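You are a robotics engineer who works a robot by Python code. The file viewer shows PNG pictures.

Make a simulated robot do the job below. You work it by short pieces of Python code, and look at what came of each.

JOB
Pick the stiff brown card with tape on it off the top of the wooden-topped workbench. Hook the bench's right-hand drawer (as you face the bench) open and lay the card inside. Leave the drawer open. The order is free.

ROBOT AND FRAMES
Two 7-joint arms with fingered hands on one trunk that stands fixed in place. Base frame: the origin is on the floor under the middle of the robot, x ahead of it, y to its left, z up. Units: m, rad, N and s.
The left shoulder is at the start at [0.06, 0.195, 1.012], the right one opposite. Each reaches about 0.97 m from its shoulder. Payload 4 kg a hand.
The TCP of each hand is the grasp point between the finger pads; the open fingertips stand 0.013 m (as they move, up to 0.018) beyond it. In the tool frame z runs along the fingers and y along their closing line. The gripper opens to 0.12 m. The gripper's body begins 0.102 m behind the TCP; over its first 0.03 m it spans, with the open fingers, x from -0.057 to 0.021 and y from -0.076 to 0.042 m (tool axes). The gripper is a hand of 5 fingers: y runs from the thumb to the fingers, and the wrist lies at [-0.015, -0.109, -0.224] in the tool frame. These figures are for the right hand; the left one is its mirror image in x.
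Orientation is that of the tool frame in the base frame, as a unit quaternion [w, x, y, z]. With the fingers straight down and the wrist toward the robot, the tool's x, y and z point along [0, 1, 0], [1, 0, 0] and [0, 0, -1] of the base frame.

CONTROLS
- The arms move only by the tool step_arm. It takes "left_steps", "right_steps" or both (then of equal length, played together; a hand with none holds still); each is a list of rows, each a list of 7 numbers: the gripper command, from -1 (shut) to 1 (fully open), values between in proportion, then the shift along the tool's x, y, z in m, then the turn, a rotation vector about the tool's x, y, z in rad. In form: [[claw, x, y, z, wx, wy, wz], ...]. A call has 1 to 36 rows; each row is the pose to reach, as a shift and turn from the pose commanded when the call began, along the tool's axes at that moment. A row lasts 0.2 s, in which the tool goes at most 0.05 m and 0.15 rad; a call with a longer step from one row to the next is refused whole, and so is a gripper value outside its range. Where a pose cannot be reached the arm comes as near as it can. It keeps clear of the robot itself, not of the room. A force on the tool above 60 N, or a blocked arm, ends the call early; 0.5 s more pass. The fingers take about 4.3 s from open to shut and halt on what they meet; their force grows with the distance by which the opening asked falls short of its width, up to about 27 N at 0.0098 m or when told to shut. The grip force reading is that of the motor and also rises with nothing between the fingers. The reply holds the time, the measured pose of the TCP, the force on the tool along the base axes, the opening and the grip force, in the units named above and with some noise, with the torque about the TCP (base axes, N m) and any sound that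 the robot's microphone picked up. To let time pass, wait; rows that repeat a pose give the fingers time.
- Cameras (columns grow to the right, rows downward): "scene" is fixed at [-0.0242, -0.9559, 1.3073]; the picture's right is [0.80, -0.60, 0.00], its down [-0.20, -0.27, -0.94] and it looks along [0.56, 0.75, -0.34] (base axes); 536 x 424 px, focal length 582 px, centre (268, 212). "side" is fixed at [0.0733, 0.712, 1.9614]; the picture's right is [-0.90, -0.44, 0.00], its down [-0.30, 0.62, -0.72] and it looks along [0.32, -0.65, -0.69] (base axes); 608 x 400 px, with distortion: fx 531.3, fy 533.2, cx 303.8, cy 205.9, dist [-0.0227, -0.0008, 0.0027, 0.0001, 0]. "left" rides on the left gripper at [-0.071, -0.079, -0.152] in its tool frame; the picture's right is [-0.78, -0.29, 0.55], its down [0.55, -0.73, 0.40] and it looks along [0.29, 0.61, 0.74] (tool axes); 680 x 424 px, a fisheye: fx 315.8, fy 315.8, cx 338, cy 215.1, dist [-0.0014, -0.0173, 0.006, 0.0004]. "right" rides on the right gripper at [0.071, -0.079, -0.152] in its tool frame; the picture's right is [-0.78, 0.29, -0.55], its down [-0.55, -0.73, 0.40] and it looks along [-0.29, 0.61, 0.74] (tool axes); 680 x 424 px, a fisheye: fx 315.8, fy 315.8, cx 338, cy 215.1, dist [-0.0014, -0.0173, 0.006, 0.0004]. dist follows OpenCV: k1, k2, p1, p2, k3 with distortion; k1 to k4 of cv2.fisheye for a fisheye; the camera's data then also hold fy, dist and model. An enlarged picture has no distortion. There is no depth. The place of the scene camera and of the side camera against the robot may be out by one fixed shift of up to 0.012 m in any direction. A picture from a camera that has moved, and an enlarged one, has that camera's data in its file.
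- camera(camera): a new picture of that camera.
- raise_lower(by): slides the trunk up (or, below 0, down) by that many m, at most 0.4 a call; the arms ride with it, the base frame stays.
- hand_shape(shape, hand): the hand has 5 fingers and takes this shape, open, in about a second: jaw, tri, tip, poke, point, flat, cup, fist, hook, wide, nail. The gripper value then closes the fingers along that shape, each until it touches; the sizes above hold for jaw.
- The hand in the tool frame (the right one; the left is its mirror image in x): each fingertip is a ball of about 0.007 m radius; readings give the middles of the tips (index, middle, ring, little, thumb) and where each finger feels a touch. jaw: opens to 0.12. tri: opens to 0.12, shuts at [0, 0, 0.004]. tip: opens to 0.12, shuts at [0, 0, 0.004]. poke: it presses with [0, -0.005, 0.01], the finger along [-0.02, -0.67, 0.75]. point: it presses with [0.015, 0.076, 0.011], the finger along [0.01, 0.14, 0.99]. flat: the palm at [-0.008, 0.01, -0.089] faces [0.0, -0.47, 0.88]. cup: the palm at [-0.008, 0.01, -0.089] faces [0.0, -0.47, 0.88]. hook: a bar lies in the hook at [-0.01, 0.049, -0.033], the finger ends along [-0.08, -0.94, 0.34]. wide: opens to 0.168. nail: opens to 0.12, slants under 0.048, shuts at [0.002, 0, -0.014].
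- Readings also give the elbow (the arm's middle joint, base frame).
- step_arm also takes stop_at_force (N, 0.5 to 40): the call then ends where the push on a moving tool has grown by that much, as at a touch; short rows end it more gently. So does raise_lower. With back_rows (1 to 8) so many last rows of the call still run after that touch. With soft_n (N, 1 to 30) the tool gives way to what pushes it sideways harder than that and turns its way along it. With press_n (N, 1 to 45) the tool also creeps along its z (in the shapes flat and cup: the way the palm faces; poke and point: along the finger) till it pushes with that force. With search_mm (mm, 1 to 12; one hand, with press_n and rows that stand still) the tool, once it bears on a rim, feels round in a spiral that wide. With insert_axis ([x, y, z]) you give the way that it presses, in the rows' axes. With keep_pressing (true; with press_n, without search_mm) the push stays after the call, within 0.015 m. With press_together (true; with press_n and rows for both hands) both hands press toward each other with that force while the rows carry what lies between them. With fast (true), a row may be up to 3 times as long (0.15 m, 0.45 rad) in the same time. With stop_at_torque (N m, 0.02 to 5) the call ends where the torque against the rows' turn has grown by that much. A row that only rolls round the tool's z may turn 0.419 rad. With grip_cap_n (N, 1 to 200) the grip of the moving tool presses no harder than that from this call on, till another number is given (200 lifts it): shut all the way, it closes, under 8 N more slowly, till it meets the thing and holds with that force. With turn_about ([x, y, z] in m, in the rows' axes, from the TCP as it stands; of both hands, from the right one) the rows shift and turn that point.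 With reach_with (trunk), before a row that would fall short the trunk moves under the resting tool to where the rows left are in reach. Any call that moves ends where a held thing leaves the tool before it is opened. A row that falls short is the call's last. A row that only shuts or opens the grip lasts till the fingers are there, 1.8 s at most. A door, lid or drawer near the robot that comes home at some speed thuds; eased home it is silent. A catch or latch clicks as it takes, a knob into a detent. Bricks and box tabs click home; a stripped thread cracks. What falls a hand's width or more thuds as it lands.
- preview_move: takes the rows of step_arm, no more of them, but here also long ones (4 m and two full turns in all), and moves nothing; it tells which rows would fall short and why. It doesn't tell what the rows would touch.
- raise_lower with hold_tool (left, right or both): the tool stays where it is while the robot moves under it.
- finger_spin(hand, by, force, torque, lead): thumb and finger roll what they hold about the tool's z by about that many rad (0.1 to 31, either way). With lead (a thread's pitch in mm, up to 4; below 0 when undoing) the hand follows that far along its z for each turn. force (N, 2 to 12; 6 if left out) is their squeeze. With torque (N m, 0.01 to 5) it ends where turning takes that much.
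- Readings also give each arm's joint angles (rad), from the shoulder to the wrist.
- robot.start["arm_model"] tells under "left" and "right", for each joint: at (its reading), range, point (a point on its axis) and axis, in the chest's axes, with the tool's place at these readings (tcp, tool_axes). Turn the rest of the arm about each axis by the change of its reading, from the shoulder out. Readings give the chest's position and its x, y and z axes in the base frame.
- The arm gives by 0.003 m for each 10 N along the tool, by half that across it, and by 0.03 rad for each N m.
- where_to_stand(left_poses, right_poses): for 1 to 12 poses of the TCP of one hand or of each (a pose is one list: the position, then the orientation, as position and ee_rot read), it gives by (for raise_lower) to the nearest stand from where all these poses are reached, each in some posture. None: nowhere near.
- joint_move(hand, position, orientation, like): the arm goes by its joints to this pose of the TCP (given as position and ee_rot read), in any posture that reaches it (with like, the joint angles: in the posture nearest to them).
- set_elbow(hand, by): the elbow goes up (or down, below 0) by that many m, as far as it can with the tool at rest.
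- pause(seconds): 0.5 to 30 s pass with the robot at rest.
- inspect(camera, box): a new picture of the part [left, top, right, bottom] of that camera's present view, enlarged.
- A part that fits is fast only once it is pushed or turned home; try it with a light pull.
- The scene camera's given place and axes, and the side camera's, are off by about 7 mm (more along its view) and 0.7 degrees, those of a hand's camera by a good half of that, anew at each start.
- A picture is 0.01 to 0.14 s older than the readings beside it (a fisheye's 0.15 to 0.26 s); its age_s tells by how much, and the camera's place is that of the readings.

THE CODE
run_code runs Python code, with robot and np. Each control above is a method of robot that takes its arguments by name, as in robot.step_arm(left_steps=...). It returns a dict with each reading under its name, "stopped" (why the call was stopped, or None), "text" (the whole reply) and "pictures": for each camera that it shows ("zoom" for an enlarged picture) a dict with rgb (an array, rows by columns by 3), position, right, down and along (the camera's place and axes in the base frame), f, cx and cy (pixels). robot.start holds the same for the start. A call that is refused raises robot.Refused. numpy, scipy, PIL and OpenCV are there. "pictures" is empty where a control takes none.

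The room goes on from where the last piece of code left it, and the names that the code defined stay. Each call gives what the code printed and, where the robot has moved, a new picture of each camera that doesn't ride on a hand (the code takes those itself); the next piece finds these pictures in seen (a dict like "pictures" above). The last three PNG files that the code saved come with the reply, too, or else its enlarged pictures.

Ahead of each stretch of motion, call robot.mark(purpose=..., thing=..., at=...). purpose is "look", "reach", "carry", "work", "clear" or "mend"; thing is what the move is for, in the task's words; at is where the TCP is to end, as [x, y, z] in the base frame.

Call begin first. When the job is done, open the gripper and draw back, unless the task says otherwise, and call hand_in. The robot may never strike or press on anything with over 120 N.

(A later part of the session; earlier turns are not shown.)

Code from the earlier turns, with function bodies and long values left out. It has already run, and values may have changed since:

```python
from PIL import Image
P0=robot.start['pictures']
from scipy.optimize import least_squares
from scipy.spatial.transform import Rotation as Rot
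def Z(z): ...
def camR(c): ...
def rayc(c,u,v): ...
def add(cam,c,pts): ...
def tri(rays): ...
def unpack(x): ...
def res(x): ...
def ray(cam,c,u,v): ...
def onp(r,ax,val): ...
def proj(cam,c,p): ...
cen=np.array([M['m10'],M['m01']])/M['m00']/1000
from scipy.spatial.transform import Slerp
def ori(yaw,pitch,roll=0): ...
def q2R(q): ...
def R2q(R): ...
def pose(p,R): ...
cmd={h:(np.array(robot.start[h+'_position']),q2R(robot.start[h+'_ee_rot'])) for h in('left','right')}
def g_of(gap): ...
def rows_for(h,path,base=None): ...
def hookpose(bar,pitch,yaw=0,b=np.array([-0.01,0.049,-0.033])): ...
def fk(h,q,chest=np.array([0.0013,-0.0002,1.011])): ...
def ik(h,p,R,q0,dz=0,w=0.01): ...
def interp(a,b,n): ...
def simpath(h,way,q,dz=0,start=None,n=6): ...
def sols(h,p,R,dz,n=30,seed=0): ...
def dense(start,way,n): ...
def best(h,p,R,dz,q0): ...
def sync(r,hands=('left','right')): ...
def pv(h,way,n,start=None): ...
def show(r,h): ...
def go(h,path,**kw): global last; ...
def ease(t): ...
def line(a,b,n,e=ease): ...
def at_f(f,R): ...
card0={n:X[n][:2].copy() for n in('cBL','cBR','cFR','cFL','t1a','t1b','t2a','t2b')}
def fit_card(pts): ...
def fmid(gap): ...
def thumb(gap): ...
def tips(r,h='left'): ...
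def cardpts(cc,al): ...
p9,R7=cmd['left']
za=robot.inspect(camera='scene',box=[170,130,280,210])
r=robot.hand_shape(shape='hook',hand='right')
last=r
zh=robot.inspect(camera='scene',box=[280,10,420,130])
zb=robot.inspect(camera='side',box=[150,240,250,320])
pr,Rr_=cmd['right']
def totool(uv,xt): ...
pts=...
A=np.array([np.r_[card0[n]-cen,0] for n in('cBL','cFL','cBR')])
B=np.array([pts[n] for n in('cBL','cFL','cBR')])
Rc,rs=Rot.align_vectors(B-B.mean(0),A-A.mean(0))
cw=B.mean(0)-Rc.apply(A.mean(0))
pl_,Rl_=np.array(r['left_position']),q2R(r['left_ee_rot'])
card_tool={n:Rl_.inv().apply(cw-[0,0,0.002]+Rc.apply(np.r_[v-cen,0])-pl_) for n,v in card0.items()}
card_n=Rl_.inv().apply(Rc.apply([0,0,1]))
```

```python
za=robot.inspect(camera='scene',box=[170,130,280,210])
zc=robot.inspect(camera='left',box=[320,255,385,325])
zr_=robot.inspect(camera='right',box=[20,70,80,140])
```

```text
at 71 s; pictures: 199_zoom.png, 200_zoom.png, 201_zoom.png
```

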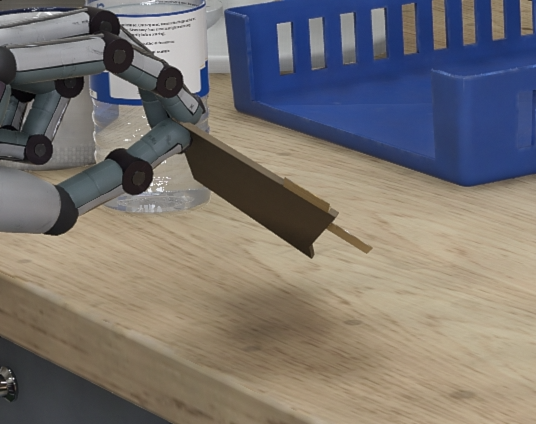

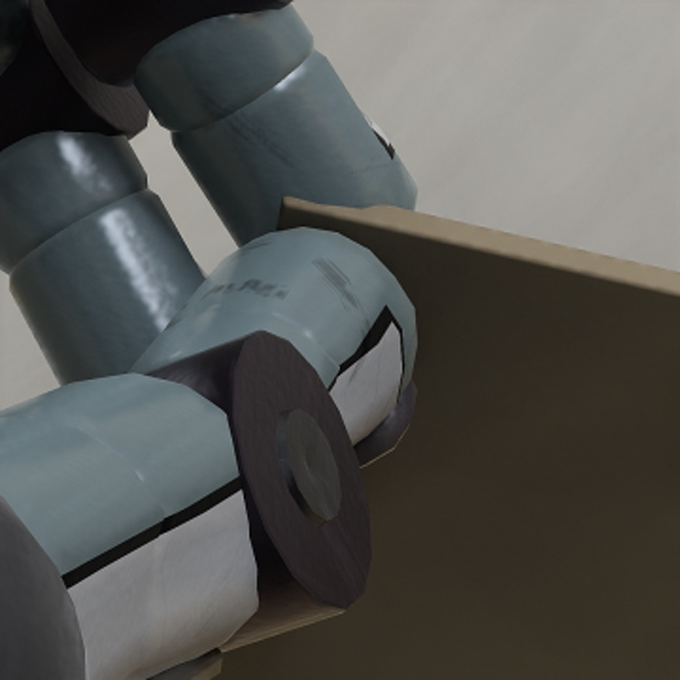

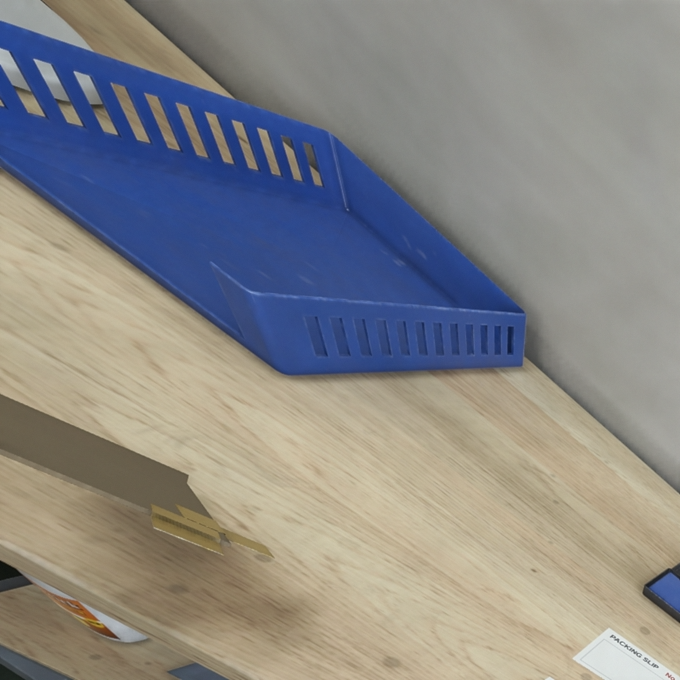

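```python
F={'i':[(0.0073,0.040,-0.0145),(0.008,0.056,-0.026),(0.010,0.065,-0.053),(0.012,0.031,-0.09)],
   'm':[(-0.0097,0.0447,-0.007),(-0.009,0.065,-0.016),(-0.008,0.077,-0.046),(-0.008,0.037,-0.087)],
   'r':[(-0.0274,0.037,-0.0136),(-0.0275,0.057,-0.024),(-0.028,0.069,-0.052),(-0.028,0.033,-0.091)],
   'l':[(-0.0458,0.028,-0.031),(-0.046,0.046,-0.042),(-0.046,0.056,-0.066),(-0.046,0.026,-0.098)],
   't':[(0.0565,0.0667,-0.0472),(0.052,0.048,-0.062),(0.042,0.022,-0.082),(0.02,-0.02,-0.115)]}
S=[];SR=[];SN=[]
for k,v in F.items():
    v=np.array(v)
    for j in range(3):
        for t in np.linspace(0,1,6)[:-1]:
            S.append(v[j]*(1-t)+v[j+1]*t); SR.append([0.0065,0.007,0.008,0.009][j]*(1-t)+[0.0065,0.007,0.008,0.009][j+1]*t+(0.001 if k=='t' else 0)); SN.append(k+str(j))
S=np.array(S);SR=np.array(SR);SN=np.array(SN)
zb_=0.8005
HP=np.array([[0.653,-0.1155,zb_],[0.621,-0.127,zb_],[0.6105,-0.179,zb_],[0.621,-0.231,zb_],[0.653,-0.2425,zb_]])
def segd(P,a,b):
    t=np.clip((P-a)@(b-a)/((b-a)@(b-a)),0,1); return np.linalg.norm(P-a-t[:,None]*(b-a),axis=1)
def clear(p,R,detail=False):
    P=p+R.apply(S)
    dh=np.min([segd(P,HP[i],HP[i+1]) for i in range(4)],0)-0.005-SR
    df=0.653-P[:,0]-SR
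    dx=0.598-P[:,0]; dz=np.maximum(0.865-P[:,2],P[:,2]-0.9)
    dt=np.where((dx>0)&(dz>0),np.hypot(dx,dz),np.maximum(dx,dz))-SR
    if detail: return {n:(round(d.min()*1000,1),str(SN[d.argmin()])) for n,d in(('bar',dh),('face',df),('top',dt))}
    return min(dh.min(),df.min(),dt.min())
mt=np.array(F['m'][0])
def hp(x,y,z,yaw,pitch,roll):
    R=Rot.from_euler('z',yaw,degrees=True)*Rot.from_euler('x',roll,degrees=True)*ori(0,pitch)
    return np.array([x,y,z])-R.apply(mt),R
import heapq
def widest(y,yaw,pitch,roll,depth=0.004):
    up=abs(roll)>90
    xs=np.arange(0.585,0.647,0.001); zs=np.arange(0.77,0.832,0.001)
    p0,R=hp(0,y,0,yaw,pitch,roll); G=np.array([[clear(p0+[x,0,z],R) for z in zs] for x in xs])
    B=np.full(G.shape,-1.); h=[]
    for j in range(len(zs)): B[0,j]=G[0,j]; heapq.heappush(h,(-G[0,j],0,j))
    while h:
        v,i,j=heapq.heappop(h); v=-v
        if xs[i]>0.626 and ((zs[j]>=zb_+depth) if up else (zs[j]<=zb_-depth)): return v,xs[i],zs[j]
        for a,b in((i+1,j),(i,j+1),(i,j-1),(i+1,j-1),(i+1,j+1)):
            if a<len(xs) and 0<=b<len(zs) and min(v,G[a,b])>B[a,b]: B[a,b]=min(v,G[a,b]); heapq.heappush(h,(-B[a,b],a,b))
import time; t0=time.time()
out=[]
for pitch in (8,18,28):
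  for yaw in (-12,0):
    for roll in (0,-15,-30,180,165,150):
      for y in (-0.18,):
        out.append((pitch,yaw,roll,y)+widest(y,yaw*(-1 if roll>90 else 1),pitch,roll))
        print(np.array(out[-1]))
print(time.time()-t0)
```

```text
[  8.     -12.       0.      -0.18     0.0006   0.642    0.796 ]
[  8.     -12.     -15.      -0.18    -0.0022   0.643    0.796 ]
[  8.     -12.     -30.      -0.18    -0.0054   0.627    0.77  ]
[  8.     -12.     180.      -0.18     0.0007   0.642    0.805 ]
[  8.     -12.     165.      -0.18    -0.0024   0.643    0.805 ]
[  8.     -12.     150.      -0.18    -0.0053   0.627    0.831 ]
[ 8.      0.      0.     -0.18   -0.0007  0.639   0.796 ]
[  8.      0.    -15.     -0.18   -0.005   0.64    0.796]
[  8.       0.     -30.      -0.18    -0.0046   0.627    0.77  ]
[  8.      0.    180.     -0.18   -0.001   0.639   0.805]
[  8.       0.     165.      -0.18    -0.0051   0.64     0.805 ]
[  8.       0.     150.      -0.18    -0.0044   0.627    0.831 ]
[ 18.     -12.       0.      -0.18    -0.0018   0.638    0.796 ]
[ 18.     -12.     -15.      -0.18    -0.0014   0.637    0.796 ]
[ 18.     -12.     -30.      -0.18    -0.0021   0.644    0.796 ]
[ 18.     -12.     180.      -0.18     0.0007   0.64     0.805 ]
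[ 18.     -12.     165.      -0.18     0.0008   0.639    0.805 ]
[ 18.     -12.     150.      -0.18    -0.0023   0.644    0.805 ]
[18.      0.      0.     -0.18   -0.0018  0.636   0.796 ]
[ 18.       0.     -15.      -0.18    -0.0022   0.637    0.796 ]
[ 18.      0.    -30.     -0.18   -0.005   0.644   0.796]
[ 18.       0.     180.      -0.18    -0.0007   0.637    0.805 ]
[ 18.       0.     165.      -0.18    -0.0026   0.637    0.805 ]
[ 18.       0.     150.      -0.18    -0.0051   0.647    0.805 ]
[ 28.     -12.       0.      -0.18    -0.0028   0.636    0.796 ]
[ 28.     -12.     -15.      -0.18    -0.0028   0.636    0.796 ]
[ 28.     -12.     -30.      -0.18    -0.0046   0.634    0.796 ]
[ 28.     -12.     180.      -0.18     0.0008   0.639    0.805 ]
[ 28.     -12.     165.      -0.18     0.0008   0.639    0.805 ]
[ 28.     -12.     150.      -0.18     0.0014   0.64     0.805 ]
[28.      0.      0.     -0.18   -0.0028  0.633   0.796 ]
[ 28.       0.     -15.      -0.18    -0.0029   0.634    0.796 ]
[ 28.       0.     -30.      -0.18    -0.0048   0.635    0.796 ]
[ 28.       0.     180.      -0.18    -0.0007   0.635    0.805 ]
[ 28.       0.     165.      -0.18    -0.0011   0.636    0.805 ]
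[ 28.       0.     150.      -0.18    -0.0006   0.643    0.805 ]
12.773043394088745
at 71 s; pictures: none, as the robot has not moved
```

```python
def clearM(P):
    Q=P.reshape(-1,3); sr=np.tile(SR,len(Q)//len(SR))
    dh=np.min([segd(Q,HP[i],HP[i+1]) for i in range(4)],0)-0.005
    df=0.653-Q[:,0]
    dx=0.598-Q[:,0]; dz=np.maximum(0.865-Q[:,2],Q[:,2]-0.9)
    dt=np.where((dx>0)&(dz>0),np.hypot(dx,dz),np.maximum(dx,dz))
    return (np.minimum(np.minimum(dh,df),dt)-sr).reshape(P.shape[:-1]).min(-1)
xs=np.arange(0.595,0.647,0.001); zs=np.arange(0.79,0.828,0.001)
OFF=np.stack(np.meshgrid(xs,[0],zs,indexing='ij'),-1)[:,0]
def widest(y,yaw,pitch,roll,depth=0.004,want=False):
    p0,R=hp(0,y,0,yaw,pitch,roll); G=clearM((p0+R.apply(S))[None,None]+OFF[:,:,None])
    B=np.full(G.shape,-1.); h=[]
    for j in range(len(zs)): B[0,j]=G[0,j]; heapq.heappush(h,(-G[0,j],0,j))
    while h:
        v,i,j=heapq.heappop(h); v=-v
        if xs[i]>0.626 and zs[j]<=zb_-depth: return (v,xs[i],zs[j])+((G,) if want else ())
        for a,b in((i+1,j),(i,j+1),(i,j-1),(i+1,j-1),(i-1,j-1)):
            if 0<=a<len(xs) and 0<=b<len(zs) and min(v,G[a,b])>B[a,b]: B[a,b]=min(v,G[a,b]); heapq.heappush(h,(-B[a,b],a,b))
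t0=time.time(); out=[]
for pitch in (0,8,16,24):
  for yaw in (-40,-30,-20,-10,20,30):
    for roll in (10,0,-10,-20):
      for y in (-0.17,-0.182,-0.194):
        out.append((pitch,yaw,roll,y)+widest(y,yaw,pitch,roll))
out=np.array(out); print(time.time()-t0)
for pitch in (0,8,16,24):
    o=out[out[:,0]==pitch]; print(o[np.argsort(-o[:,4])][:8])
```

```text
9.117785215377808
[[  0.     -20.       0.      -0.17    -0.0004   0.646    0.796 ]
 [  0.     -20.       0.      -0.182   -0.0005   0.647    0.796 ]
 [  0.     -10.       0.      -0.194   -0.0007   0.647    0.796 ]
 [  0.     -10.       0.      -0.182   -0.0008   0.646    0.796 ]
 [  0.     -30.       0.      -0.17    -0.0009   0.645    0.796 ]
 [  0.     -30.       0.      -0.182   -0.0011   0.645    0.796 ]
 [  0.     -10.       0.      -0.17    -0.0018   0.645    0.796 ]
 [  0.     -40.      10.      -0.194   -0.0021   0.627    0.795 ]]
[[  8.     -20.     -10.      -0.182    0.001    0.643    0.796 ]
 [  8.     -10.       0.      -0.182    0.0005   0.642    0.796 ]
 [  8.     -30.     -10.      -0.17     0.0005   0.641    0.796 ]
 [  8.     -10.       0.      -0.17     0.0004   0.64     0.796 ]
 [  8.     -20.       0.      -0.17     0.0004   0.642    0.796 ]
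 [  8.     -10.       0.      -0.194    0.0003   0.645    0.796 ]
 [  8.     -30.       0.      -0.17     0.0003   0.643    0.796 ]
 [  8.     -20.       0.      -0.182    0.0003   0.644    0.796 ]]
[[ 16.     -10.     -10.      -0.194   -0.       0.642    0.796 ]
 [ 16.     -10.     -10.      -0.182   -0.0006   0.639    0.796 ]
 [ 16.     -20.     -10.      -0.182   -0.0006   0.641    0.796 ]
 [ 16.     -20.     -10.      -0.17    -0.0008   0.638    0.796 ]
 [ 16.     -10.     -10.      -0.17    -0.0008   0.638    0.796 ]
 [ 16.     -30.     -10.      -0.17    -0.0009   0.639    0.796 ]
 [ 16.      20.     -10.      -0.17    -0.0009   0.645    0.796 ]
 [ 16.     -20.     -20.      -0.182   -0.0011   0.64     0.796 ]]
[[ 24.     -10.     -20.      -0.182   -0.0021   0.636    0.796 ]
 [ 24.     -10.     -20.      -0.194   -0.0021   0.639    0.796 ]
 [ 24.     -20.     -20.      -0.182   -0.0021   0.639    0.796 ]
 [ 24.     -20.     -20.      -0.17    -0.0021   0.636    0.796 ]
 [ 24.     -20.     -10.      -0.194   -0.0021   0.641    0.796 ]
 [ 24.     -20.     -10.      -0.17    -0.0022   0.636    0.796 ]
 [ 24.     -10.     -10.      -0.17    -0.0022   0.634    0.796 ]
 [ 24.      20.     -10.      -0.17    -0.0022   0.643    0.796 ]]
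at 71 s; pictures: none, as the robot has not moved
```

```python
def widest2(y,yaw,pitch,roll,depth=0.004):
    p0,R=hp(0,y,0,yaw,pitch,roll); G=clearM((p0+R.apply(S))[None,None]+OFF[:,:,None])
    B=np.full(G.shape,-1.); h=[]; it=p0+R.apply(F['i'][0])
    for j in range(len(zs)): B[0,j]=G[0,j]; heapq.heappush(h,(-G[0,j],0,j))
    while h:
        v,i,j=heapq.heappop(h); v=-v
        if xs[i]>0.626 and zs[j]<=zb_-depth: return (v,xs[i],zs[j],it[0]+xs[i],it[2]+zs[j])
        for a,b in((i+1,j),(i,j+1),(i,j-1),(i+1,j-1),(i-1,j-1)):
            if 0<=a<len(xs) and 0<=b<len(zs) and min(v,G[a,b])>B[a,b]: B[a,b]=min(v,G[a,b]); heapq.heappush(h,(-B[a,b],a,b))
xs=np.arange(0.595,0.647,0.001); zs=np.arange(0.79,0.836,0.001)
OFF=np.stack(np.meshgrid(xs,[0],zs,indexing='ij'),-1)[:,0]
t0=time.time(); out=[]
for pitch in (8,14,20,28):
  for yaw in (-30,-22,-15,-8,0):
    for roll in (-5,-12,-20,-28,-36):
      for y in (-0.15,-0.157,-0.165,-0.19,-0.2):
        out.append((pitch,yaw,roll,y)+widest2(y,yaw,pitch,roll,0.0))
out=np.array(out); print(time.time()-t0)
for pitch in (8,14,20,28):
    o=out[out[:,0]==pitch]; o=o[np.argsort(-o[:,4])][:6]; print(o)
    b=o[0]; print(clear(*hp(b[5],b[3],b[6],b[1],b[0],b[2]),True))
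```

```text
22.02489733695984
[[  8.     -22.      -5.      -0.165    0.001    0.64     0.8      0.6387
    0.7949]
 [  8.     -22.     -12.      -0.19     0.001    0.644    0.8      0.6425
    0.7929]
 [  8.     -22.     -12.      -0.165    0.0009   0.639    0.8      0.6375
    0.7929]
 [  8.     -30.     -12.      -0.165    0.0009   0.641    0.8      0.6419
    0.7929]
 [  8.     -22.      -5.      -0.19     0.0009   0.645    0.8      0.6437
    0.7949]
 [  8.     -30.      -5.      -0.165    0.0008   0.642    0.8      0.6433
    0.7949]]
{'bar': (np.float64(1.1), 'r0'), 'face': (np.float64(6.5), 'm0'), 'top': (np.float64(19.9), 'm2')}
[[ 14.     -15.     -12.      -0.19     0.0002   0.642    0.8      0.638
    0.7938]
 [ 14.      -8.     -12.      -0.19     0.0001   0.64     0.8      0.6339
    0.7938]
 [ 14.      -8.     -12.      -0.2      0.0001   0.642    0.8      0.6359
    0.7938]
 [ 14.     -22.     -12.      -0.19     0.0001   0.643    0.8      0.6412
    0.7938]
 [ 14.       0.     -20.      -0.2     -0.0001   0.639    0.8      0.6306
    0.7916]
 [ 14.      -8.     -20.      -0.19    -0.0002   0.639    0.8      0.6328
    0.7916]]
{'bar': (np.float64(1.0), 'r0'), 'face': (np.float64(4.5), 'm0'), 'top': (np.float64(17.5), 'm2')}
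[[ 20.     -15.     -12.      -0.2     -0.0013   0.642    0.8      0.6378
    0.7947]
 [ 20.      -8.     -12.      -0.2     -0.0014   0.64     0.8      0.6337
    0.7947]
 [ 20.     -22.      -5.      -0.2     -0.0014   0.644    0.8      0.6423
    0.7967]
 [ 20.     -22.      -5.      -0.165   -0.0014   0.637    0.8      0.6353
    0.7967]
 [ 20.     -15.      -5.      -0.19    -0.0014   0.64     0.8      0.636
    0.7967]
 [ 20.     -15.      -5.      -0.157   -0.0014   0.637    0.8      0.633
    0.7967]]
{'bar': (np.float64(-0.7), 'r0'), 'face': (np.float64(4.1), 'm1'), 'top': (np.float64(14.6), 'm2')}
[[ 28.     -15.      -5.      -0.19    -0.0021   0.639    0.8      0.6348
    0.7979]
 [ 28.     -15.      -5.      -0.2     -0.0021   0.641    0.8      0.6368
    0.7979]
 [ 28.      -8.      -5.      -0.157   -0.0021   0.636    0.8      0.6296
    0.7979]
 [ 28.     -15.      -5.      -0.165   -0.0021   0.634    0.8      0.6298
    0.7979]
 [ 28.     -15.      -5.      -0.157   -0.0021   0.636    0.8      0.6318
    0.7979]
 [ 28.     -22.      -5.      -0.157   -0.0021   0.638    0.8      0.6361
    0.7979]]
{'bar': (np.float64(-1.9), 'r0'), 'face': (np.float64(4.8), 'm1'), 'top': (np.float64(10.5), 'm2')}
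at 71 s; pictures: none, as the robot has not moved
```

```python
for nm,a in (('pre',(0.57,-0.185,0.82,-18,6,-8)),('in',(0.635,-0.185,0.82,-18,6,-8)),('down',(0.64,-0.185,0.797,-16,14,-8)),('mid',(0.52,-0.185,0.795,-14,25,-6)),('end',(0.42,-0.185,0.795,-12,28,-6)),('end2',(0.39,-0.185,0.795,-12,28,-6))):
    p,R=hp(*a); m,q,pp,e=best('right',p,R,0.14,np.array([1.2,1.5,0.3,2.2,-1,-1.5,-1.2])); print(nm,'%.2f'%m,q.round(2),pp[3].round(2),pp[5].round(2),'%.4f'%e)
pre=hp(0.57,-0.185,0.82,-18,6,-8)+(1,)
rest=[hp(0.635,-0.185,0.82,-18,6,-8)+(1,),hp(0.64,-0.185,0.797,-16,14,-8)+(1,),hp(0.52,-0.185,0.795,-14,25,-6)+(1,),hp(0.36,-0.185,0.795,-12,28,-6)+(1,)]
for vy in (0,-15,-30,-45):
    via=([0.52,-0.30,1.0],ori(vy,60),1)
    print(vy,pv('right',[via,pre]+rest,[8,12,1,1,2,8]))
```

```text
pre 0.14 [ 1.09  1.92  0.55  1.83 -1.43 -1.78 -1.36] [ 0.22 -0.4   0.92] [ 0.34 -0.14  0.69] 0.0000
in 0.17 [ 0.92  1.89  0.62  1.66 -1.26 -1.77 -1.26] [ 0.27 -0.38  0.94] [ 0.41 -0.14  0.69] 0.0000
down 0.21 [ 0.91  1.85  0.61  1.71 -1.11 -1.73 -1.24] [ 0.28 -0.38  0.95] [ 0.4  -0.13  0.7 ] 0.0000
mid 0.23 [ 1.24  1.83  0.5   2.15 -1.22 -1.69 -1.44] [ 0.18 -0.44  0.93] [ 0.26 -0.13  0.75] 0.0000
end 0.23 [ 1.52  1.83  0.29  2.34 -1.46 -1.62 -1.51] [ 0.09 -0.46  0.92] [ 0.16 -0.14  0.76] 0.0000
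end2 0.21 [ 1.61  1.83  0.21  2.36 -1.56 -1.6  -1.52] [ 0.05 -0.46  0.92] [ 0.13 -0.14  0.76] 0.0000
0 right hand would fall short: row 8 (row 8: joint 4 at its end (1 is at the shoulder); short by 0.008 m and 0.017 rad; another posture of the arm reaches the last pose; with reach_with the robot looks for a place from which the rows are in reach)
-15 right hand would fall short: row 14 (row 14: the arm would meet the other arm; short by 0.009 m and 0.035 rad; another posture of the arm reaches the last pose; with reach_with the robot looks for a place from which the rows are in reach)
-30 right hand would fall short: row 8 (row 8: the arm would meet the other arm; short by 0.003 m and 0.017 rad; another posture of the arm reaches the last pose; with reach_with the robot looks for a place from which the rows are in reach)
-45 right hand would fall short: row 9, 11, 12, 13, 14, 15, 16, 17, 18, 19, 20, 21, 22, 23, 24, 25, 26, 27, 28, 29, 30, 31, 32 (row 9: the arm would meet the other arm; short by 0.019 m and 0.087 rad; another posture of the arm reaches the last pose; with reach_with the robot looks for a place from which the rows are in reach)
at 71 s; pictures: scene, side
```

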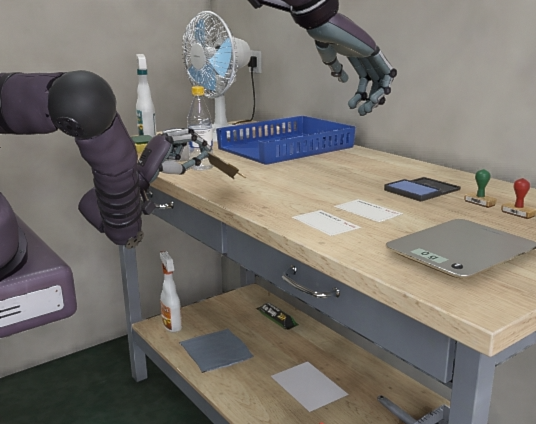

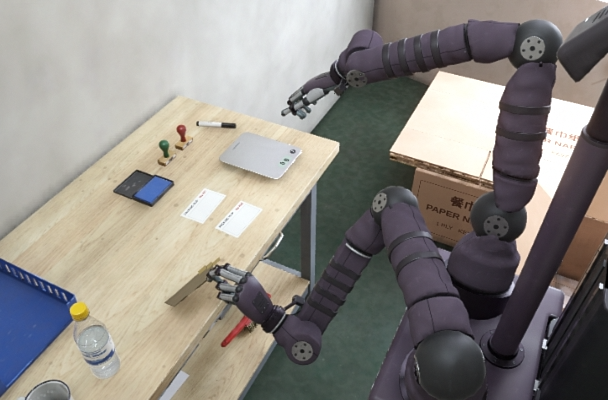

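```python
print('box floor',onp(ray('side',P0['side'],406,232),2,0),onp(ray('side',P0['side'],460,250),2,0))
def bez(P,t):
    P=[np.array(p,float) for p in P]
    while len(P)>1: P=[a*(1-t)+b*t for a,b in zip(P,P[1:])]
    return P[0]
pre=hp(0.583,-0.185,0.822,-18,6,-8)+(1,)
pL,RL=cmd['left']; parkL=(np.array([0.63,0.125,1.04]),ori(0,20),-1)
def mkpath(y1,y2,vy,n=20):
    sl=Slerp([0,0.4,1],Rot.concatenate([cmd['right'][1],ori(vy,55),pre[1]]))
    return [(bez([cmd['right'][0],[0.56,y1,1.0],[0.47,y2,0.78],pre[0]],u),sl(u),1) for u in [0.55*t+0.45*ease(t) for t in np.linspace(0,1,n+1)[1:]]]
for y1,y2,vy in((-0.36,-0.30,-10),(-0.40,-0.34,-12),(-0.40,-0.34,-22),(-0.44,-0.36,-18)):
    pr_=mkpath(y1,y2,vy); rr_=pr_+dense(pre,rest,[1,1,3,9])
    ll=line((pL,RL,-1),parkL,10); ll+= [parkL]*(len(rr_)-len(ll))
    print(y1,y2,vy,round(min(clear(p,R) for p,R,g in pr_[:-2]),3),max(np.linalg.norm(a[0]-b[0]) for a,b in zip(pr_,pr_[1:])).round(3),robot.preview_move(right_steps=rows_for('right',rr_),left_steps=rows_for('left',ll))['text'].split('\n')[0])
```

```text
box floor [ 0.4411 -1.1831  0.    ] [ 0.1644 -1.1869  0.    ]
-0.36 -0.3 -10 0.015 0.03 right hand would fall short: row 13, 14, 15, 16, 17, 18, 19, 20, 21, 22, 23, 24, 25, 26, 27, 28, 29, 30, 31, 32, 33, 34 (row 13: the arm would meet the other arm; short by 0.019 m and 0.07 rad; another posture of the arm reaches the last pose; with reach_with the robot looks for a place from which the rows are in reach)
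-0.4 -0.34 -12 0.015 0.03 right hand would fall short: row 13, 14, 15, 16, 17, 18, 19, 20, 21, 22, 23, 24, 25, 26, 27, 28, 29, 30, 31, 32, 33, 34 (row 13: the arm would meet the other arm; short by 0.015 m and 0.052 rad; another posture of the arm reaches the last pose; with reach_with the robot looks for a place from which the rows are in reach)
-0.4 -0.34 -22 0.015 0.03 right hand would fall short: row 10 (row 10: the arm would meet the other arm; short by 0.027 m and 0.087 rad; another posture of the arm reaches the last pose; with reach_with the robot looks for a place from which the rows are in reach)
-0.44 -0.36 -18 0.015 0.03 right hand would fall short: row 13, 14, 15, 16, 17, 18, 19, 20, 21, 22, 23, 24, 25, 26, 27, 28, 29, 30, 31, 32, 33, 34 (row 13: the arm would meet the other arm; short by 0.01 m and 0.035 rad; another posture of the arm reaches the last pose; with reach_with the robot looks for a place from which the rows are in reach)
at 71 s; pictures: scene, side
```

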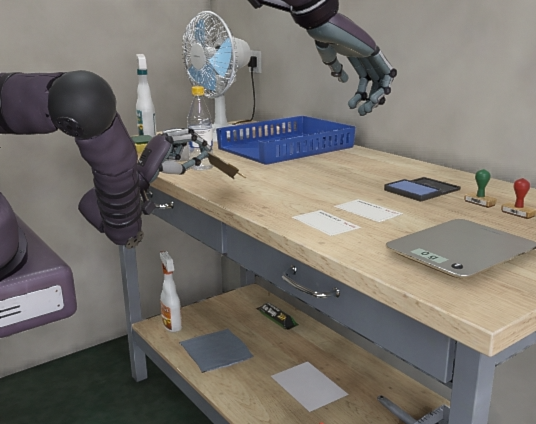

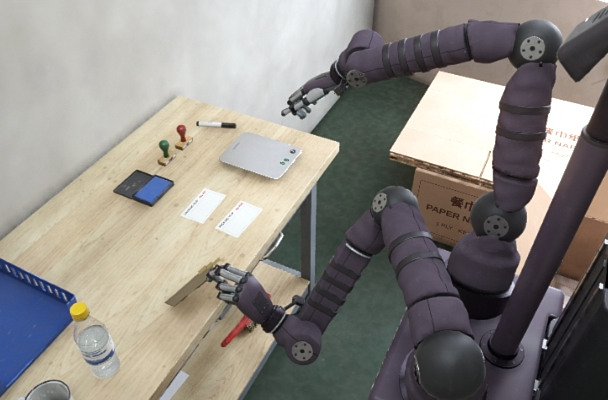

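```python
qr=np.array(last['right_joint angles']); ch=np.array([0.0025,-0.0013,1.152])
def topdist(P):
    dx=np.maximum(0.598-P[:,0],0); dz=np.maximum(np.maximum(0.865-P[:,2],P[:,2]-0.9),0); return np.hypot(dx,dz).min()
for xx in (0.55,0.58):
    p,R=hp(xx,-0.185,0.822,-18,6,-8); m,qt,pp,e=best('right',p,R,0.141,np.array([1.2,1.5,0.3,2.2,-1,-1.5,-1.2])); print(qt,p)
    for t in np.linspace(0,1,13):
        pt_,Rt,pp=fk('right',qr*(1-t)+qt*t,ch)
        print('%.2f'%t,pt_.round(3),'dev %.3f'%segd(pt_[None],cmd['right'][0],p)[0],'top %.3f'%topdist(pt_+Rt.apply(S)),'elbow',pp[3].round(2),'wrist',pp[5].round(2))
```

```text
[ 1.1465  1.9208  0.5218  1.8768 -1.481  -1.7793 -1.3905] [ 0.5532 -0.1826  0.7759]
0.00 [ 0.555 -0.333  1.155] dev 0.003 top 0.262 elbow [ 0.1  -0.32  1.48] wrist [ 0.45 -0.35  1.38]
0.08 [ 0.599 -0.333  1.097] dev 0.048 top 0.206 elbow [ 0.15 -0.32  1.47] wrist [ 0.48 -0.35  1.32]
0.17 [ 0.632 -0.325  1.032] dev 0.086 top 0.143 elbow [ 0.2  -0.33  1.45] wrist [ 0.51 -0.35  1.25]
0.25 [ 0.655 -0.309  0.963] dev 0.111 top 0.076 elbow [ 0.25 -0.34  1.41] wrist [ 0.53 -0.35  1.17]
0.33 [ 0.665 -0.284  0.897] dev 0.122 top 0.013 elbow [ 0.29 -0.36  1.37] wrist [ 0.53 -0.35  1.09]
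0.42 [ 0.666 -0.253  0.838] dev 0.120 top 0.000 elbow [ 0.31 -0.38  1.32] wrist [ 0.52 -0.35  1.02]
0.50 [ 0.659 -0.217  0.793] dev 0.108 top 0.000 elbow [ 0.33 -0.4   1.26] wrist [ 0.5  -0.34  0.94]
0.58 [ 0.647 -0.183  0.763] dev 0.095 top 0.000 elbow [ 0.33 -0.42  1.2 ] wrist [ 0.47 -0.32  0.88]
0.67 [ 0.634 -0.156  0.75 ] dev 0.089 top 0.018 elbow [ 0.32 -0.43  1.14] wrist [ 0.44 -0.3   0.82]
0.75 [ 0.621 -0.141  0.751] dev 0.084 top 0.022 elbow [ 0.3  -0.44  1.08] wrist [ 0.41 -0.26  0.77]
0.83 [ 0.605 -0.141  0.759] dev 0.069 top 0.027 elbow [ 0.28 -0.44  1.02] wrist [ 0.37 -0.23  0.73]
0.92 [ 0.584 -0.157  0.77 ] dev 0.041 top 0.034 elbow [ 0.25 -0.43  0.96] wrist [ 0.34 -0.18  0.71]
1.00 [ 0.554 -0.184  0.776] dev 0.002 top 0.057 elbow [ 0.21 -0.41  0.91] wrist [ 0.32 -0.14  0.69]
[ 1.0698  1.911   0.5637  1.8105 -1.4044 -1.7771 -1.3523] [ 0.5832 -0.1826  0.7759]
0.00 [ 0.555 -0.333  1.155] dev 0.003 top 0.262 elbow [ 0.1  -0.32  1.48] wrist [ 0.45 -0.35  1.38]
0.08 [ 0.602 -0.328  1.101] dev 0.045 top 0.211 elbow [ 0.15 -0.32  1.47] wrist [ 0.49 -0.34  1.32]
0.17 [ 0.639 -0.316  1.04 ] dev 0.080 top 0.152 elbow [ 0.2  -0.33  1.45] wrist [ 0.51 -0.34  1.25]
0.25 [ 0.665 -0.296  0.976] dev 0.103 top 0.090 elbow [ 0.25 -0.34  1.42] wrist [ 0.53 -0.34  1.18]
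0.33 [ 0.681 -0.269  0.913] dev 0.112 top 0.031 elbow [ 0.29 -0.35  1.37] wrist [ 0.54 -0.34  1.11]
0.42 [ 0.686 -0.236  0.858] dev 0.111 top 0.000 elbow [ 0.32 -0.37  1.32] wrist [ 0.53 -0.33  1.03]
0.50 [ 0.684 -0.202  0.815] dev 0.103 top 0.000 elbow [ 0.33 -0.39  1.27] wrist [ 0.52 -0.32  0.96]
0.58 [ 0.676 -0.17   0.786] dev 0.094 top 0.000 elbow [ 0.34 -0.41  1.21] wrist [ 0.5  -0.31  0.89]
0.67 [ 0.666 -0.146  0.771] dev 0.090 top 0.000 elbow [ 0.33 -0.42  1.14] wrist [ 0.47 -0.28  0.83]
0.75 [ 0.654 -0.135  0.768] dev 0.086 top 0.006 elbow [ 0.32 -0.43  1.08] wrist [ 0.44 -0.26  0.78]
0.83 [ 0.638 -0.138  0.771] dev 0.071 top 0.008 elbow [ 0.3  -0.43  1.02] wrist [ 0.4  -0.22  0.74]
0.92 [ 0.616 -0.156  0.776] dev 0.042 top 0.012 elbow [ 0.27 -0.42  0.97] wrist [ 0.38 -0.18  0.71]
1.00 [ 0.584 -0.184  0.776] dev 0.002 top 0.031 elbow [ 0.23 -0.4   0.92] wrist [ 0.35 -0.14  0.69]
at 71 s; pictures: none, as the robot has not moved
```

```python
for p,R in (([0.52,-0.36,0.90],ori(-5,50)),([0.50,-0.36,0.86],ori(-5,42)),([0.50,-0.33,0.83],ori(-8,32)),([0.50,-0.40,0.93],ori(-5,55))):
    p=np.array(p); m,qt,pp,e=best('right',p,R,0.141,np.array([1.0,1.3,0.3,2.2,-0.7,-1.2,-1.0])); print(qt,p,m)
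    for t in np.linspace(0,1,9)[1:]:
        pt_,Rt,pp=fk('right',qr*(1-t)+qt*t,ch)
        print('%.2f'%t,pt_.round(3),'top %.3f'%topdist(pt_+Rt.apply(S)),'elbow',pp[3].round(2),'wrist',pp[5].round(2))
```

```text
[-0.2814  1.0784 -0.8164  2.4623 -0.1373 -1.6697  0.3182] [ 0.52 -0.36  0.9 ] 0.10336654273961221
0.12 [ 0.585 -0.308  1.087] top 0.196 elbow [ 0.14 -0.31  1.48] wrist [ 0.46 -0.34  1.3 ]
0.25 [ 0.601 -0.291  1.025] top 0.135 elbow [ 0.19 -0.31  1.46] wrist [ 0.47 -0.34  1.23]
0.38 [ 0.605 -0.284  0.97 ] top 0.083 elbow [ 0.23 -0.29  1.45] wrist [ 0.45 -0.34  1.16]
0.50 [ 0.599 -0.288  0.926] top 0.042 elbow [ 0.27 -0.28  1.43] wrist [ 0.43 -0.34  1.11]
0.62 [ 0.585 -0.302  0.895] top 0.014 elbow [ 0.3  -0.26  1.4 ] wrist [ 0.4  -0.34  1.06]
0.75 [ 0.566 -0.323  0.88 ] top 0.003 elbow [ 0.33 -0.24  1.37] wrist [ 0.37 -0.34  1.03]
0.88 [ 0.544 -0.345  0.881] top 0.024 elbow [ 0.36 -0.21  1.34] wrist [ 0.33 -0.35  1.01]
1.00 [ 0.521 -0.361  0.9  ] top 0.059 elbow [ 0.38 -0.19  1.31] wrist [ 0.29 -0.36  1.  ]
[ 0.7858  0.8352  0.113   2.4751 -0.5894 -1.6078 -0.5104] [ 0.5  -0.36  0.86] 0.09049985151361417
0.12 [ 0.582 -0.331  1.097] top 0.207 elbow [ 0.13 -0.32  1.48] wrist [ 0.46 -0.36  1.31]
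0.25 [ 0.598 -0.33   1.04 ] top 0.154 elbow [ 0.17 -0.33  1.46] wrist [ 0.46 -0.37  1.24]
0.38 [ 0.602 -0.328  0.988] top 0.107 elbow [ 0.2  -0.34  1.44] wrist [ 0.44 -0.38  1.17]
0.50 [ 0.597 -0.328  0.944] top 0.067 elbow [ 0.23 -0.36  1.42] wrist [ 0.42 -0.38  1.11]
0.62 [ 0.584 -0.329  0.909] top 0.037 elbow [ 0.25 -0.38  1.39] wrist [ 0.39 -0.39  1.05]
0.75 [ 0.564 -0.335  0.884] top 0.016 elbow [ 0.26 -0.41  1.36] wrist [ 0.35 -0.38  1.  ]
0.88 [ 0.536 -0.345  0.868] top 0.031 elbow [ 0.27 -0.43  1.32] wrist [ 0.31 -0.37  0.96]
1.00 [ 0.501 -0.361  0.86 ] top 0.069 elbow [ 0.27 -0.45  1.28] wrist [ 0.26 -0.36  0.93]
[ 1.4009  1.2322  0.578   2.4187 -0.9661 -1.4633 -0.9983] [ 0.5  -0.33  0.83] 0.1469441144835728
0.12 [ 0.579 -0.341  1.07 ] top 0.179 elbow [ 0.15 -0.32  1.47] wrist [ 0.47 -0.36  1.29]
0.25 [ 0.586 -0.342  0.984] top 0.094 elbow [ 0.2  -0.35  1.44] wrist [ 0.47 -0.38  1.2 ]
0.38 [ 0.578 -0.332  0.906] top 0.020 elbow [ 0.23 -0.38  1.4 ] wrist [ 0.45 -0.39  1.11]
0.50 [ 0.563 -0.314  0.846] top 0.000 elbow [ 0.25 -0.42  1.36] wrist [ 0.42 -0.39  1.03]
0.62 [ 0.547 -0.294  0.81 ] top 0.004 elbow [ 0.25 -0.46  1.3 ] wrist [ 0.37 -0.39  0.96]
0.75 [ 0.534 -0.285  0.8  ] top 0.026 elbow [ 0.23 -0.5   1.24] wrist [ 0.33 -0.37  0.91]
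0.88 [ 0.522 -0.295  0.81 ] top 0.045 elbow [ 0.19 -0.52  1.18] wrist [ 0.29 -0.34  0.88]
1.00 [ 0.501 -0.331  0.83 ] top 0.077 elbow [ 0.14 -0.54  1.12] wrist [ 0.25 -0.31  0.86]
[ 1.9976  1.4411  1.6209  2.3464  0.5404 -0.5729 -2.256 ] [ 0.5  -0.4   0.93] 0.21920402279408657
0.12 [ 0.555 -0.304  1.049] top 0.152 elbow [ 0.16 -0.33  1.47] wrist [ 0.47 -0.34  1.28]
0.25 [ 0.538 -0.273  0.953] top 0.057 elbow [ 0.21 -0.36  1.43] wrist [ 0.47 -0.34  1.18]
0.38 [ 0.518 -0.238  0.883] top 0.015 elbow [ 0.23 -0.41  1.38] wrist [ 0.45 -0.34  1.1 ]
0.50 [ 0.507 -0.209  0.847] top 0.018 elbow [ 0.22 -0.46  1.32] wrist [ 0.42 -0.34  1.04]
0.62 [ 0.513 -0.202  0.844] top 0.024 elbow [ 0.18 -0.51  1.25] wrist [ 0.38 -0.33  1.01]
0.75 [ 0.526 -0.231  0.863] top 0.019 elbow [ 0.12 -0.54  1.19] wrist [ 0.36 -0.34  1.01]
0.88 [ 0.53  -0.3    0.895] top 0.040 elbow [ 0.04 -0.55  1.13] wrist [ 0.33 -0.36  1.02]
1.00 [ 0.501 -0.401  0.93 ] top 0.089 elbow [-0.05 -0.52  1.08] wrist [ 0.28 -0.4   1.05]
at 71 s; pictures: none, as the robot has not moved
```

```python
def cost(q):
    p,R,pp=fk('right',q,ch); ds=[]
    for t in np.linspace(0.3,1,12):
        a,b,_=fk('right',qr*(1-t)+q*t,ch); ds.append(topdist(a+b.apply(S)))
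    return np.concatenate([(p-[0.50,-0.31,0.87])*[3,3,3],(R*ori(-7,52).inv()).as_rotvec()*1.2,40*np.maximum(0,0.068-np.array(ds)),[20*max(0,q[3]-2.46),20*max(0,pp[3][1]+0.44),3*max(0,q[5]+1.0)]])
s=least_squares(cost,np.array([0.78,0.83,0.11,2.45,-0.59,-1.5,-0.5])); qm=s.x
pm_,Rm_,pp=fk('right',qm,ch); print(qm,pm_,Rm_.as_matrix().T,pp[3],pp[5])
for t in np.linspace(0,1,9)[1:]:
    pt_,Rt,pp=fk('right',qr*(1-t)+qm*t,ch)
    print('%.2f'%t,pt_.round(3),'top %.3f'%topdist(pt_+Rt.apply(S)),'elbow',pp[3].round(2),'wrist',pp[5].round(2))
simpath('right',[pre]+rest,qm,0.141,start=(pm_,Rm_,1),n=10)
```

```text
[ 1.0964  0.6212  0.8691  2.4605  0.0196 -1.0647 -0.8431] [ 0.5529 -0.3234  0.9343] [[ 0.131   0.9914 -0.0058]
 [ 0.8047 -0.1029  0.5847]
 [ 0.5791 -0.0813 -0.8112]] [ 0.1887 -0.4643  1.3446] [ 0.3341 -0.3089  1.0523]
0.12 [ 0.573 -0.308  1.107] top 0.217 elbow [ 0.12 -0.32  1.48] wrist [ 0.45 -0.34  1.32]
0.25 [ 0.584 -0.287  1.063] top 0.175 elbow [ 0.15 -0.33  1.47] wrist [ 0.45 -0.34  1.27]
0.38 [ 0.59  -0.272  1.024] top 0.139 elbow [ 0.17 -0.34  1.45] wrist [ 0.45 -0.34  1.22]
0.50 [ 0.592 -0.264  0.992] top 0.112 elbow [ 0.19 -0.36  1.44] wrist [ 0.43 -0.33  1.17]
0.62 [ 0.59  -0.264  0.968] top 0.092 elbow [ 0.2  -0.39  1.42] wrist [ 0.41 -0.33  1.13]
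0.75 [ 0.584 -0.274  0.951] top 0.078 elbow [ 0.2  -0.41  1.39] wrist [ 0.39 -0.32  1.09]
0.88 [ 0.572 -0.294  0.94 ] top 0.070 elbow [ 0.2  -0.44  1.37] wrist [ 0.36 -0.32  1.07]
1.00 [ 0.553 -0.323  0.934] top 0.068 elbow [ 0.19 -0.46  1.34] wrist [ 0.33 -0.31  1.05]
[ 0.586 -0.183  0.776] q [ 0.87  1.81  0.46  1.79 -1.21 -1.98 -1.29] err 0.000 0.000 worst 0.000 elbow [ 0.29 -0.38  0.96] wrist [ 0.36 -0.14  0.69]
[ 0.638 -0.183  0.774] q [ 0.82  1.84  0.54  1.65 -1.15 -1.88 -1.22] err 0.000 0.000 worst 0.000 elbow [ 0.3  -0.37  0.96] wrist [ 0.41 -0.14  0.69]
[ 0.637 -0.181  0.751] q [ 0.84  1.82  0.56  1.7  -1.04 -1.79 -1.21] err 0.000 0.000 worst 0.000 elbow [ 0.3  -0.38  0.96] wrist [ 0.4  -0.13  0.7 ]
[ 0.509 -0.177  0.751] q [ 0.98  1.73  0.41  2.14 -1.04 -1.93 -1.33] err 0.000 0.000 worst 0.000 elbow [ 0.26 -0.42  0.97] wrist [ 0.26 -0.13  0.75]
[ 0.347 -0.177  0.751] q [ 1.3   1.79  0.06  2.37 -1.5  -1.98 -1.51] err 0.000 0.000 worst 0.000 elbow [ 0.15 -0.46  0.94] wrist [ 0.1  -0.14  0.76]
at 71 s; pictures: none, as the robot has not moved
```

```python
r=robot.joint_move(hand='right',position=[float(a) for a in pm_],orientation=R2q(Rm_),like=[float(a) for a in qm]); last=r
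show(r,'right'); cmd['right']=(pm_,Rm_)
print(r['left_fingertips'],r.get('left_touch'),r['left_finger_force'])
def mk2(c1,c2,n=14):
    sl=Slerp([0,1],Rot.concatenate([cmd['right'][1],pre[1]]))
    return [(bez([cmd['right'][0],c1,c2,pre[0]],u),sl(u),1) for u in [0.55*t+0.45*ease(t) for t in np.linspace(0,1,n+1)[1:]]]
for c1,c2 in (([0.51,-0.31,0.86],[0.52,-0.23,0.775]),):
    pr_=mk2(c1,c2); rr_=pr_+dense(pre,rest,[1,1,4,10])
    ll=line((pL,RL,-1),parkL,12); ll+= [parkL]*(len(rr_)-len(ll))
    print([round(topdist(p+R.apply(S)),3) for p,R,g in pr_],robot.preview_move(right_steps=rows_for('right',rr_),left_steps=rows_for('left',ll))['text'].split('\n')[0])
```

```text
stopped: None
time_s: 74.7
right_position: [0.5516, -0.3244, 0.9344]
right_ee_rot: [0.232, 0.715, 0.628, 0.199]
right_wrist_force: [0.3, -0.5, -0.1]
right_ft_torque: [-0.01, 0.03, 0.01]
right_finger_gap: 0.0399
right_finger_force: 0.1
right_shape: hook
right_fingertips: [[0.0072, 0.0367, -0.0167], [-0.0102, 0.041, -0.009], [-0.0279, 0.0349, -0.0149], [-0.0459, 0.0253, -0.033], [0.0563, 0.0664, -0.0474]]
right_joint angles: [1.045, 0.59, 0.82, 2.464, 0.019, -1.07, -0.801]
right_elbow: [0.1899, -0.4522, 1.3531]
trunk travel left (down, up): [-0.574, 0.016]
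chest position: [0.0025, -0.0016, 1.1516]
[[-0.0098, 0.0072, 0.0069], [0.0101, -0.0022, 0.0016], [0.0261, -0.0072, -0.0777], [0.0381, -0.0071, -0.0845], [-0.0009, 0.0023, 0.0022]] [[-0.0068, 0.0048, 0.0057], None, None, None, [0.0002, 0.0013, 0.0035]] 26.9
[np.float64(0.061), np.float64(0.054), np.float64(0.049), np.float64(0.047), np.float64(0.048), np.float64(0.049), np.float64(0.051), np.float64(0.052), np.float64(0.05), np.float64(0.047), np.float64(0.043), np.float64(0.039), np.float64(0.034), np.float64(0.03)] every row is in reach
at 75 s; pictures: scene, side
```

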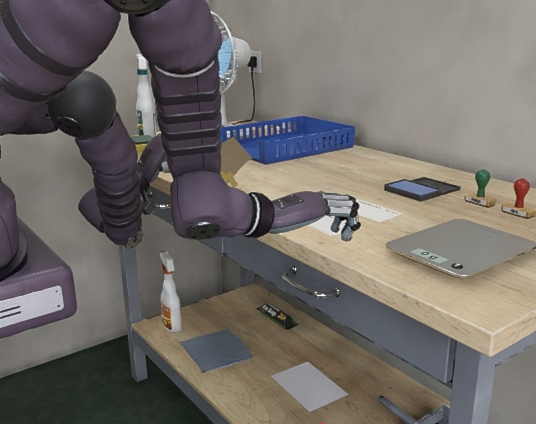

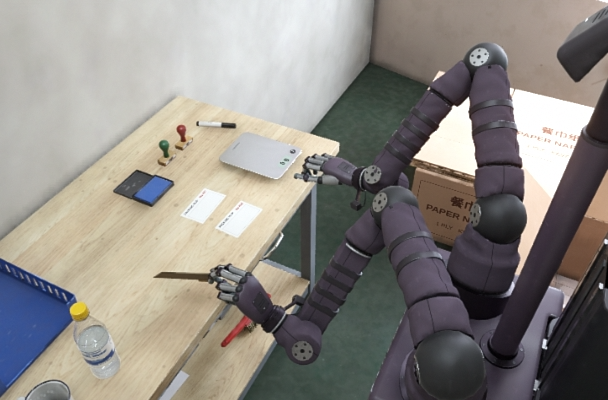

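```python
zb=robot.inspect(camera='side',box=[140,235,250,315]); Image.fromarray(Z(zb)['rgb']).save('d.png')
zc=robot.inspect(camera='left',box=[320,250,390,325]); Image.fromarray(Z(zc)['rgb']).save('l2.png')
pl=robot.camera(camera='left')['pictures']['left']; prr=robot.camera(camera='right')['pictures']['right']
Image.fromarray(np.vstack([pl['rgb'],prr['rgb']])).resize((1020,1272),Image.LANCZOS).save('l.png')
```

```text
at 75 s; pictures: d.png, l2.png, l.png
```

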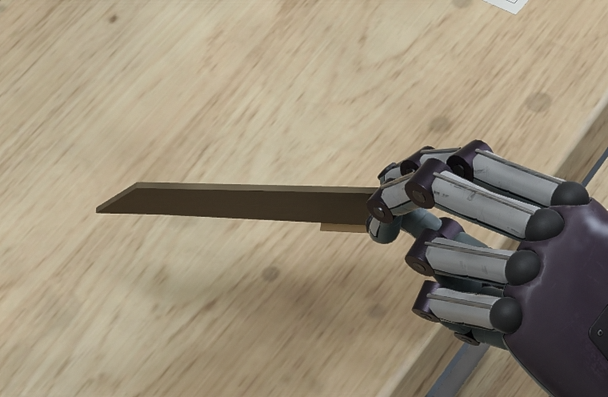

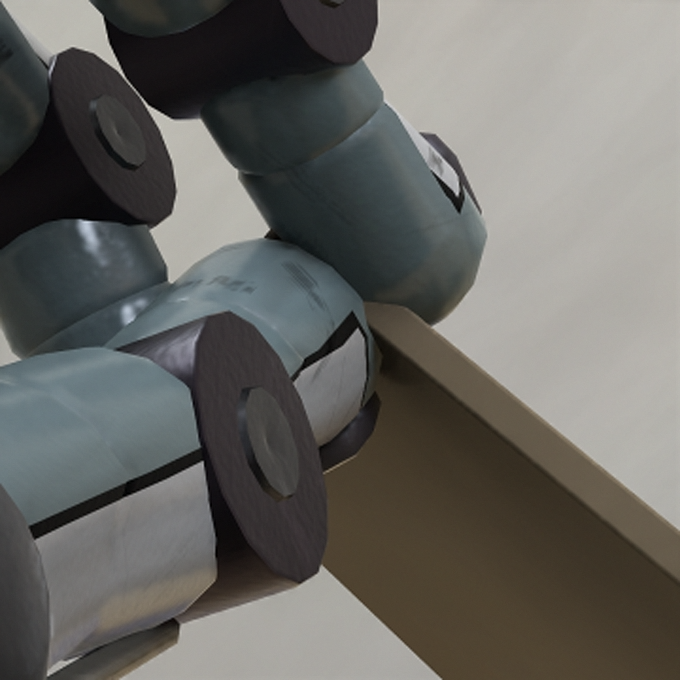

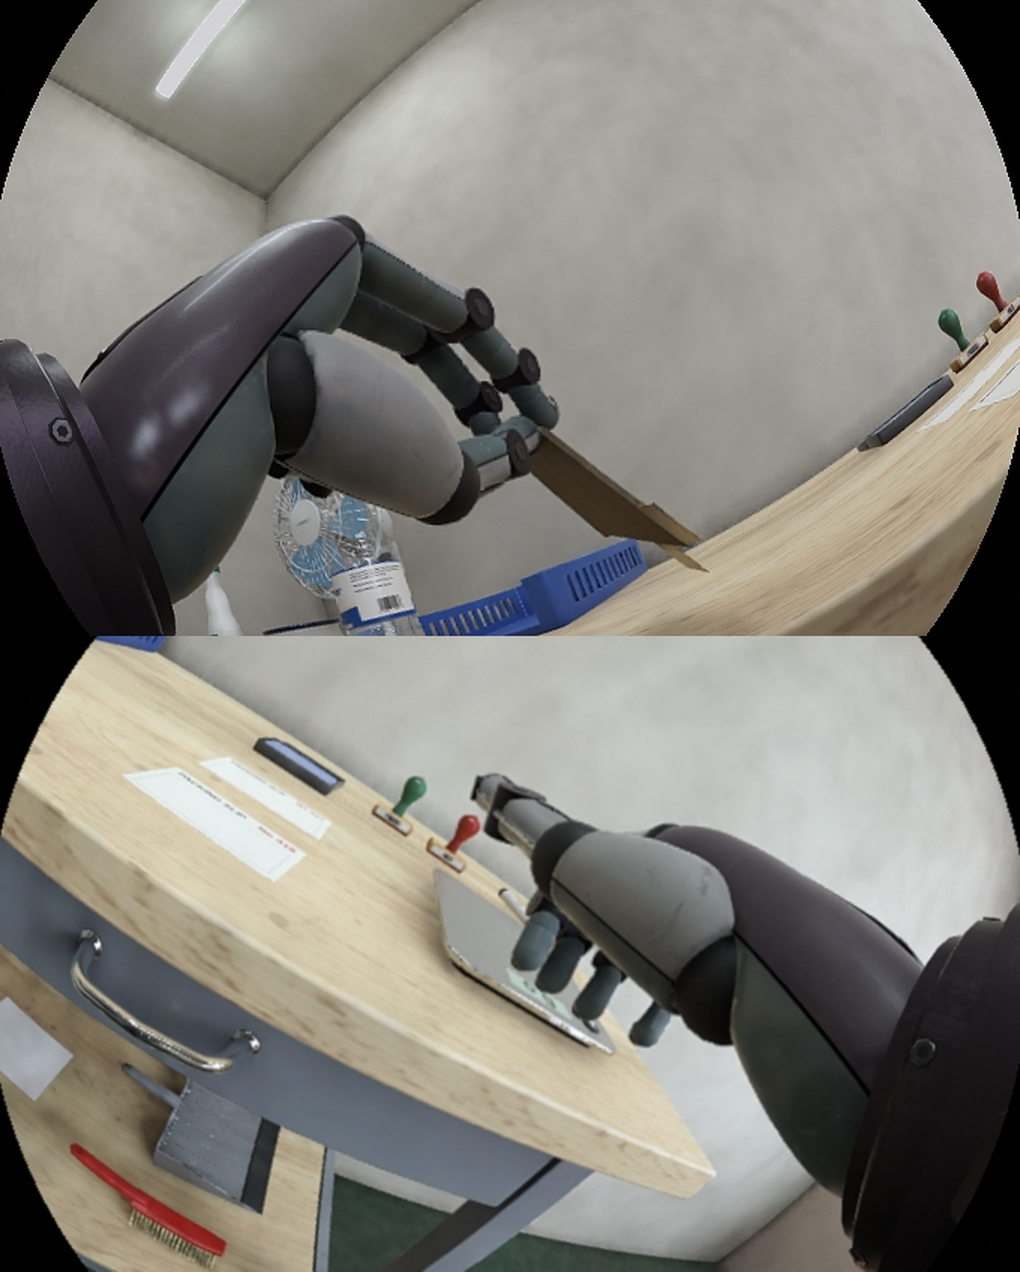

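```python
zh=robot.inspect(camera='scene',box=[305,180,385,250])
zh2=robot.inspect(camera='side',box=[285,145,350,192])
zhr=robot.inspect(camera='right',box=[35,185,190,300])
```

```text
at 75 s; pictures: 219_zoom.png, 220_zoom.png, 221_zoom.png
```

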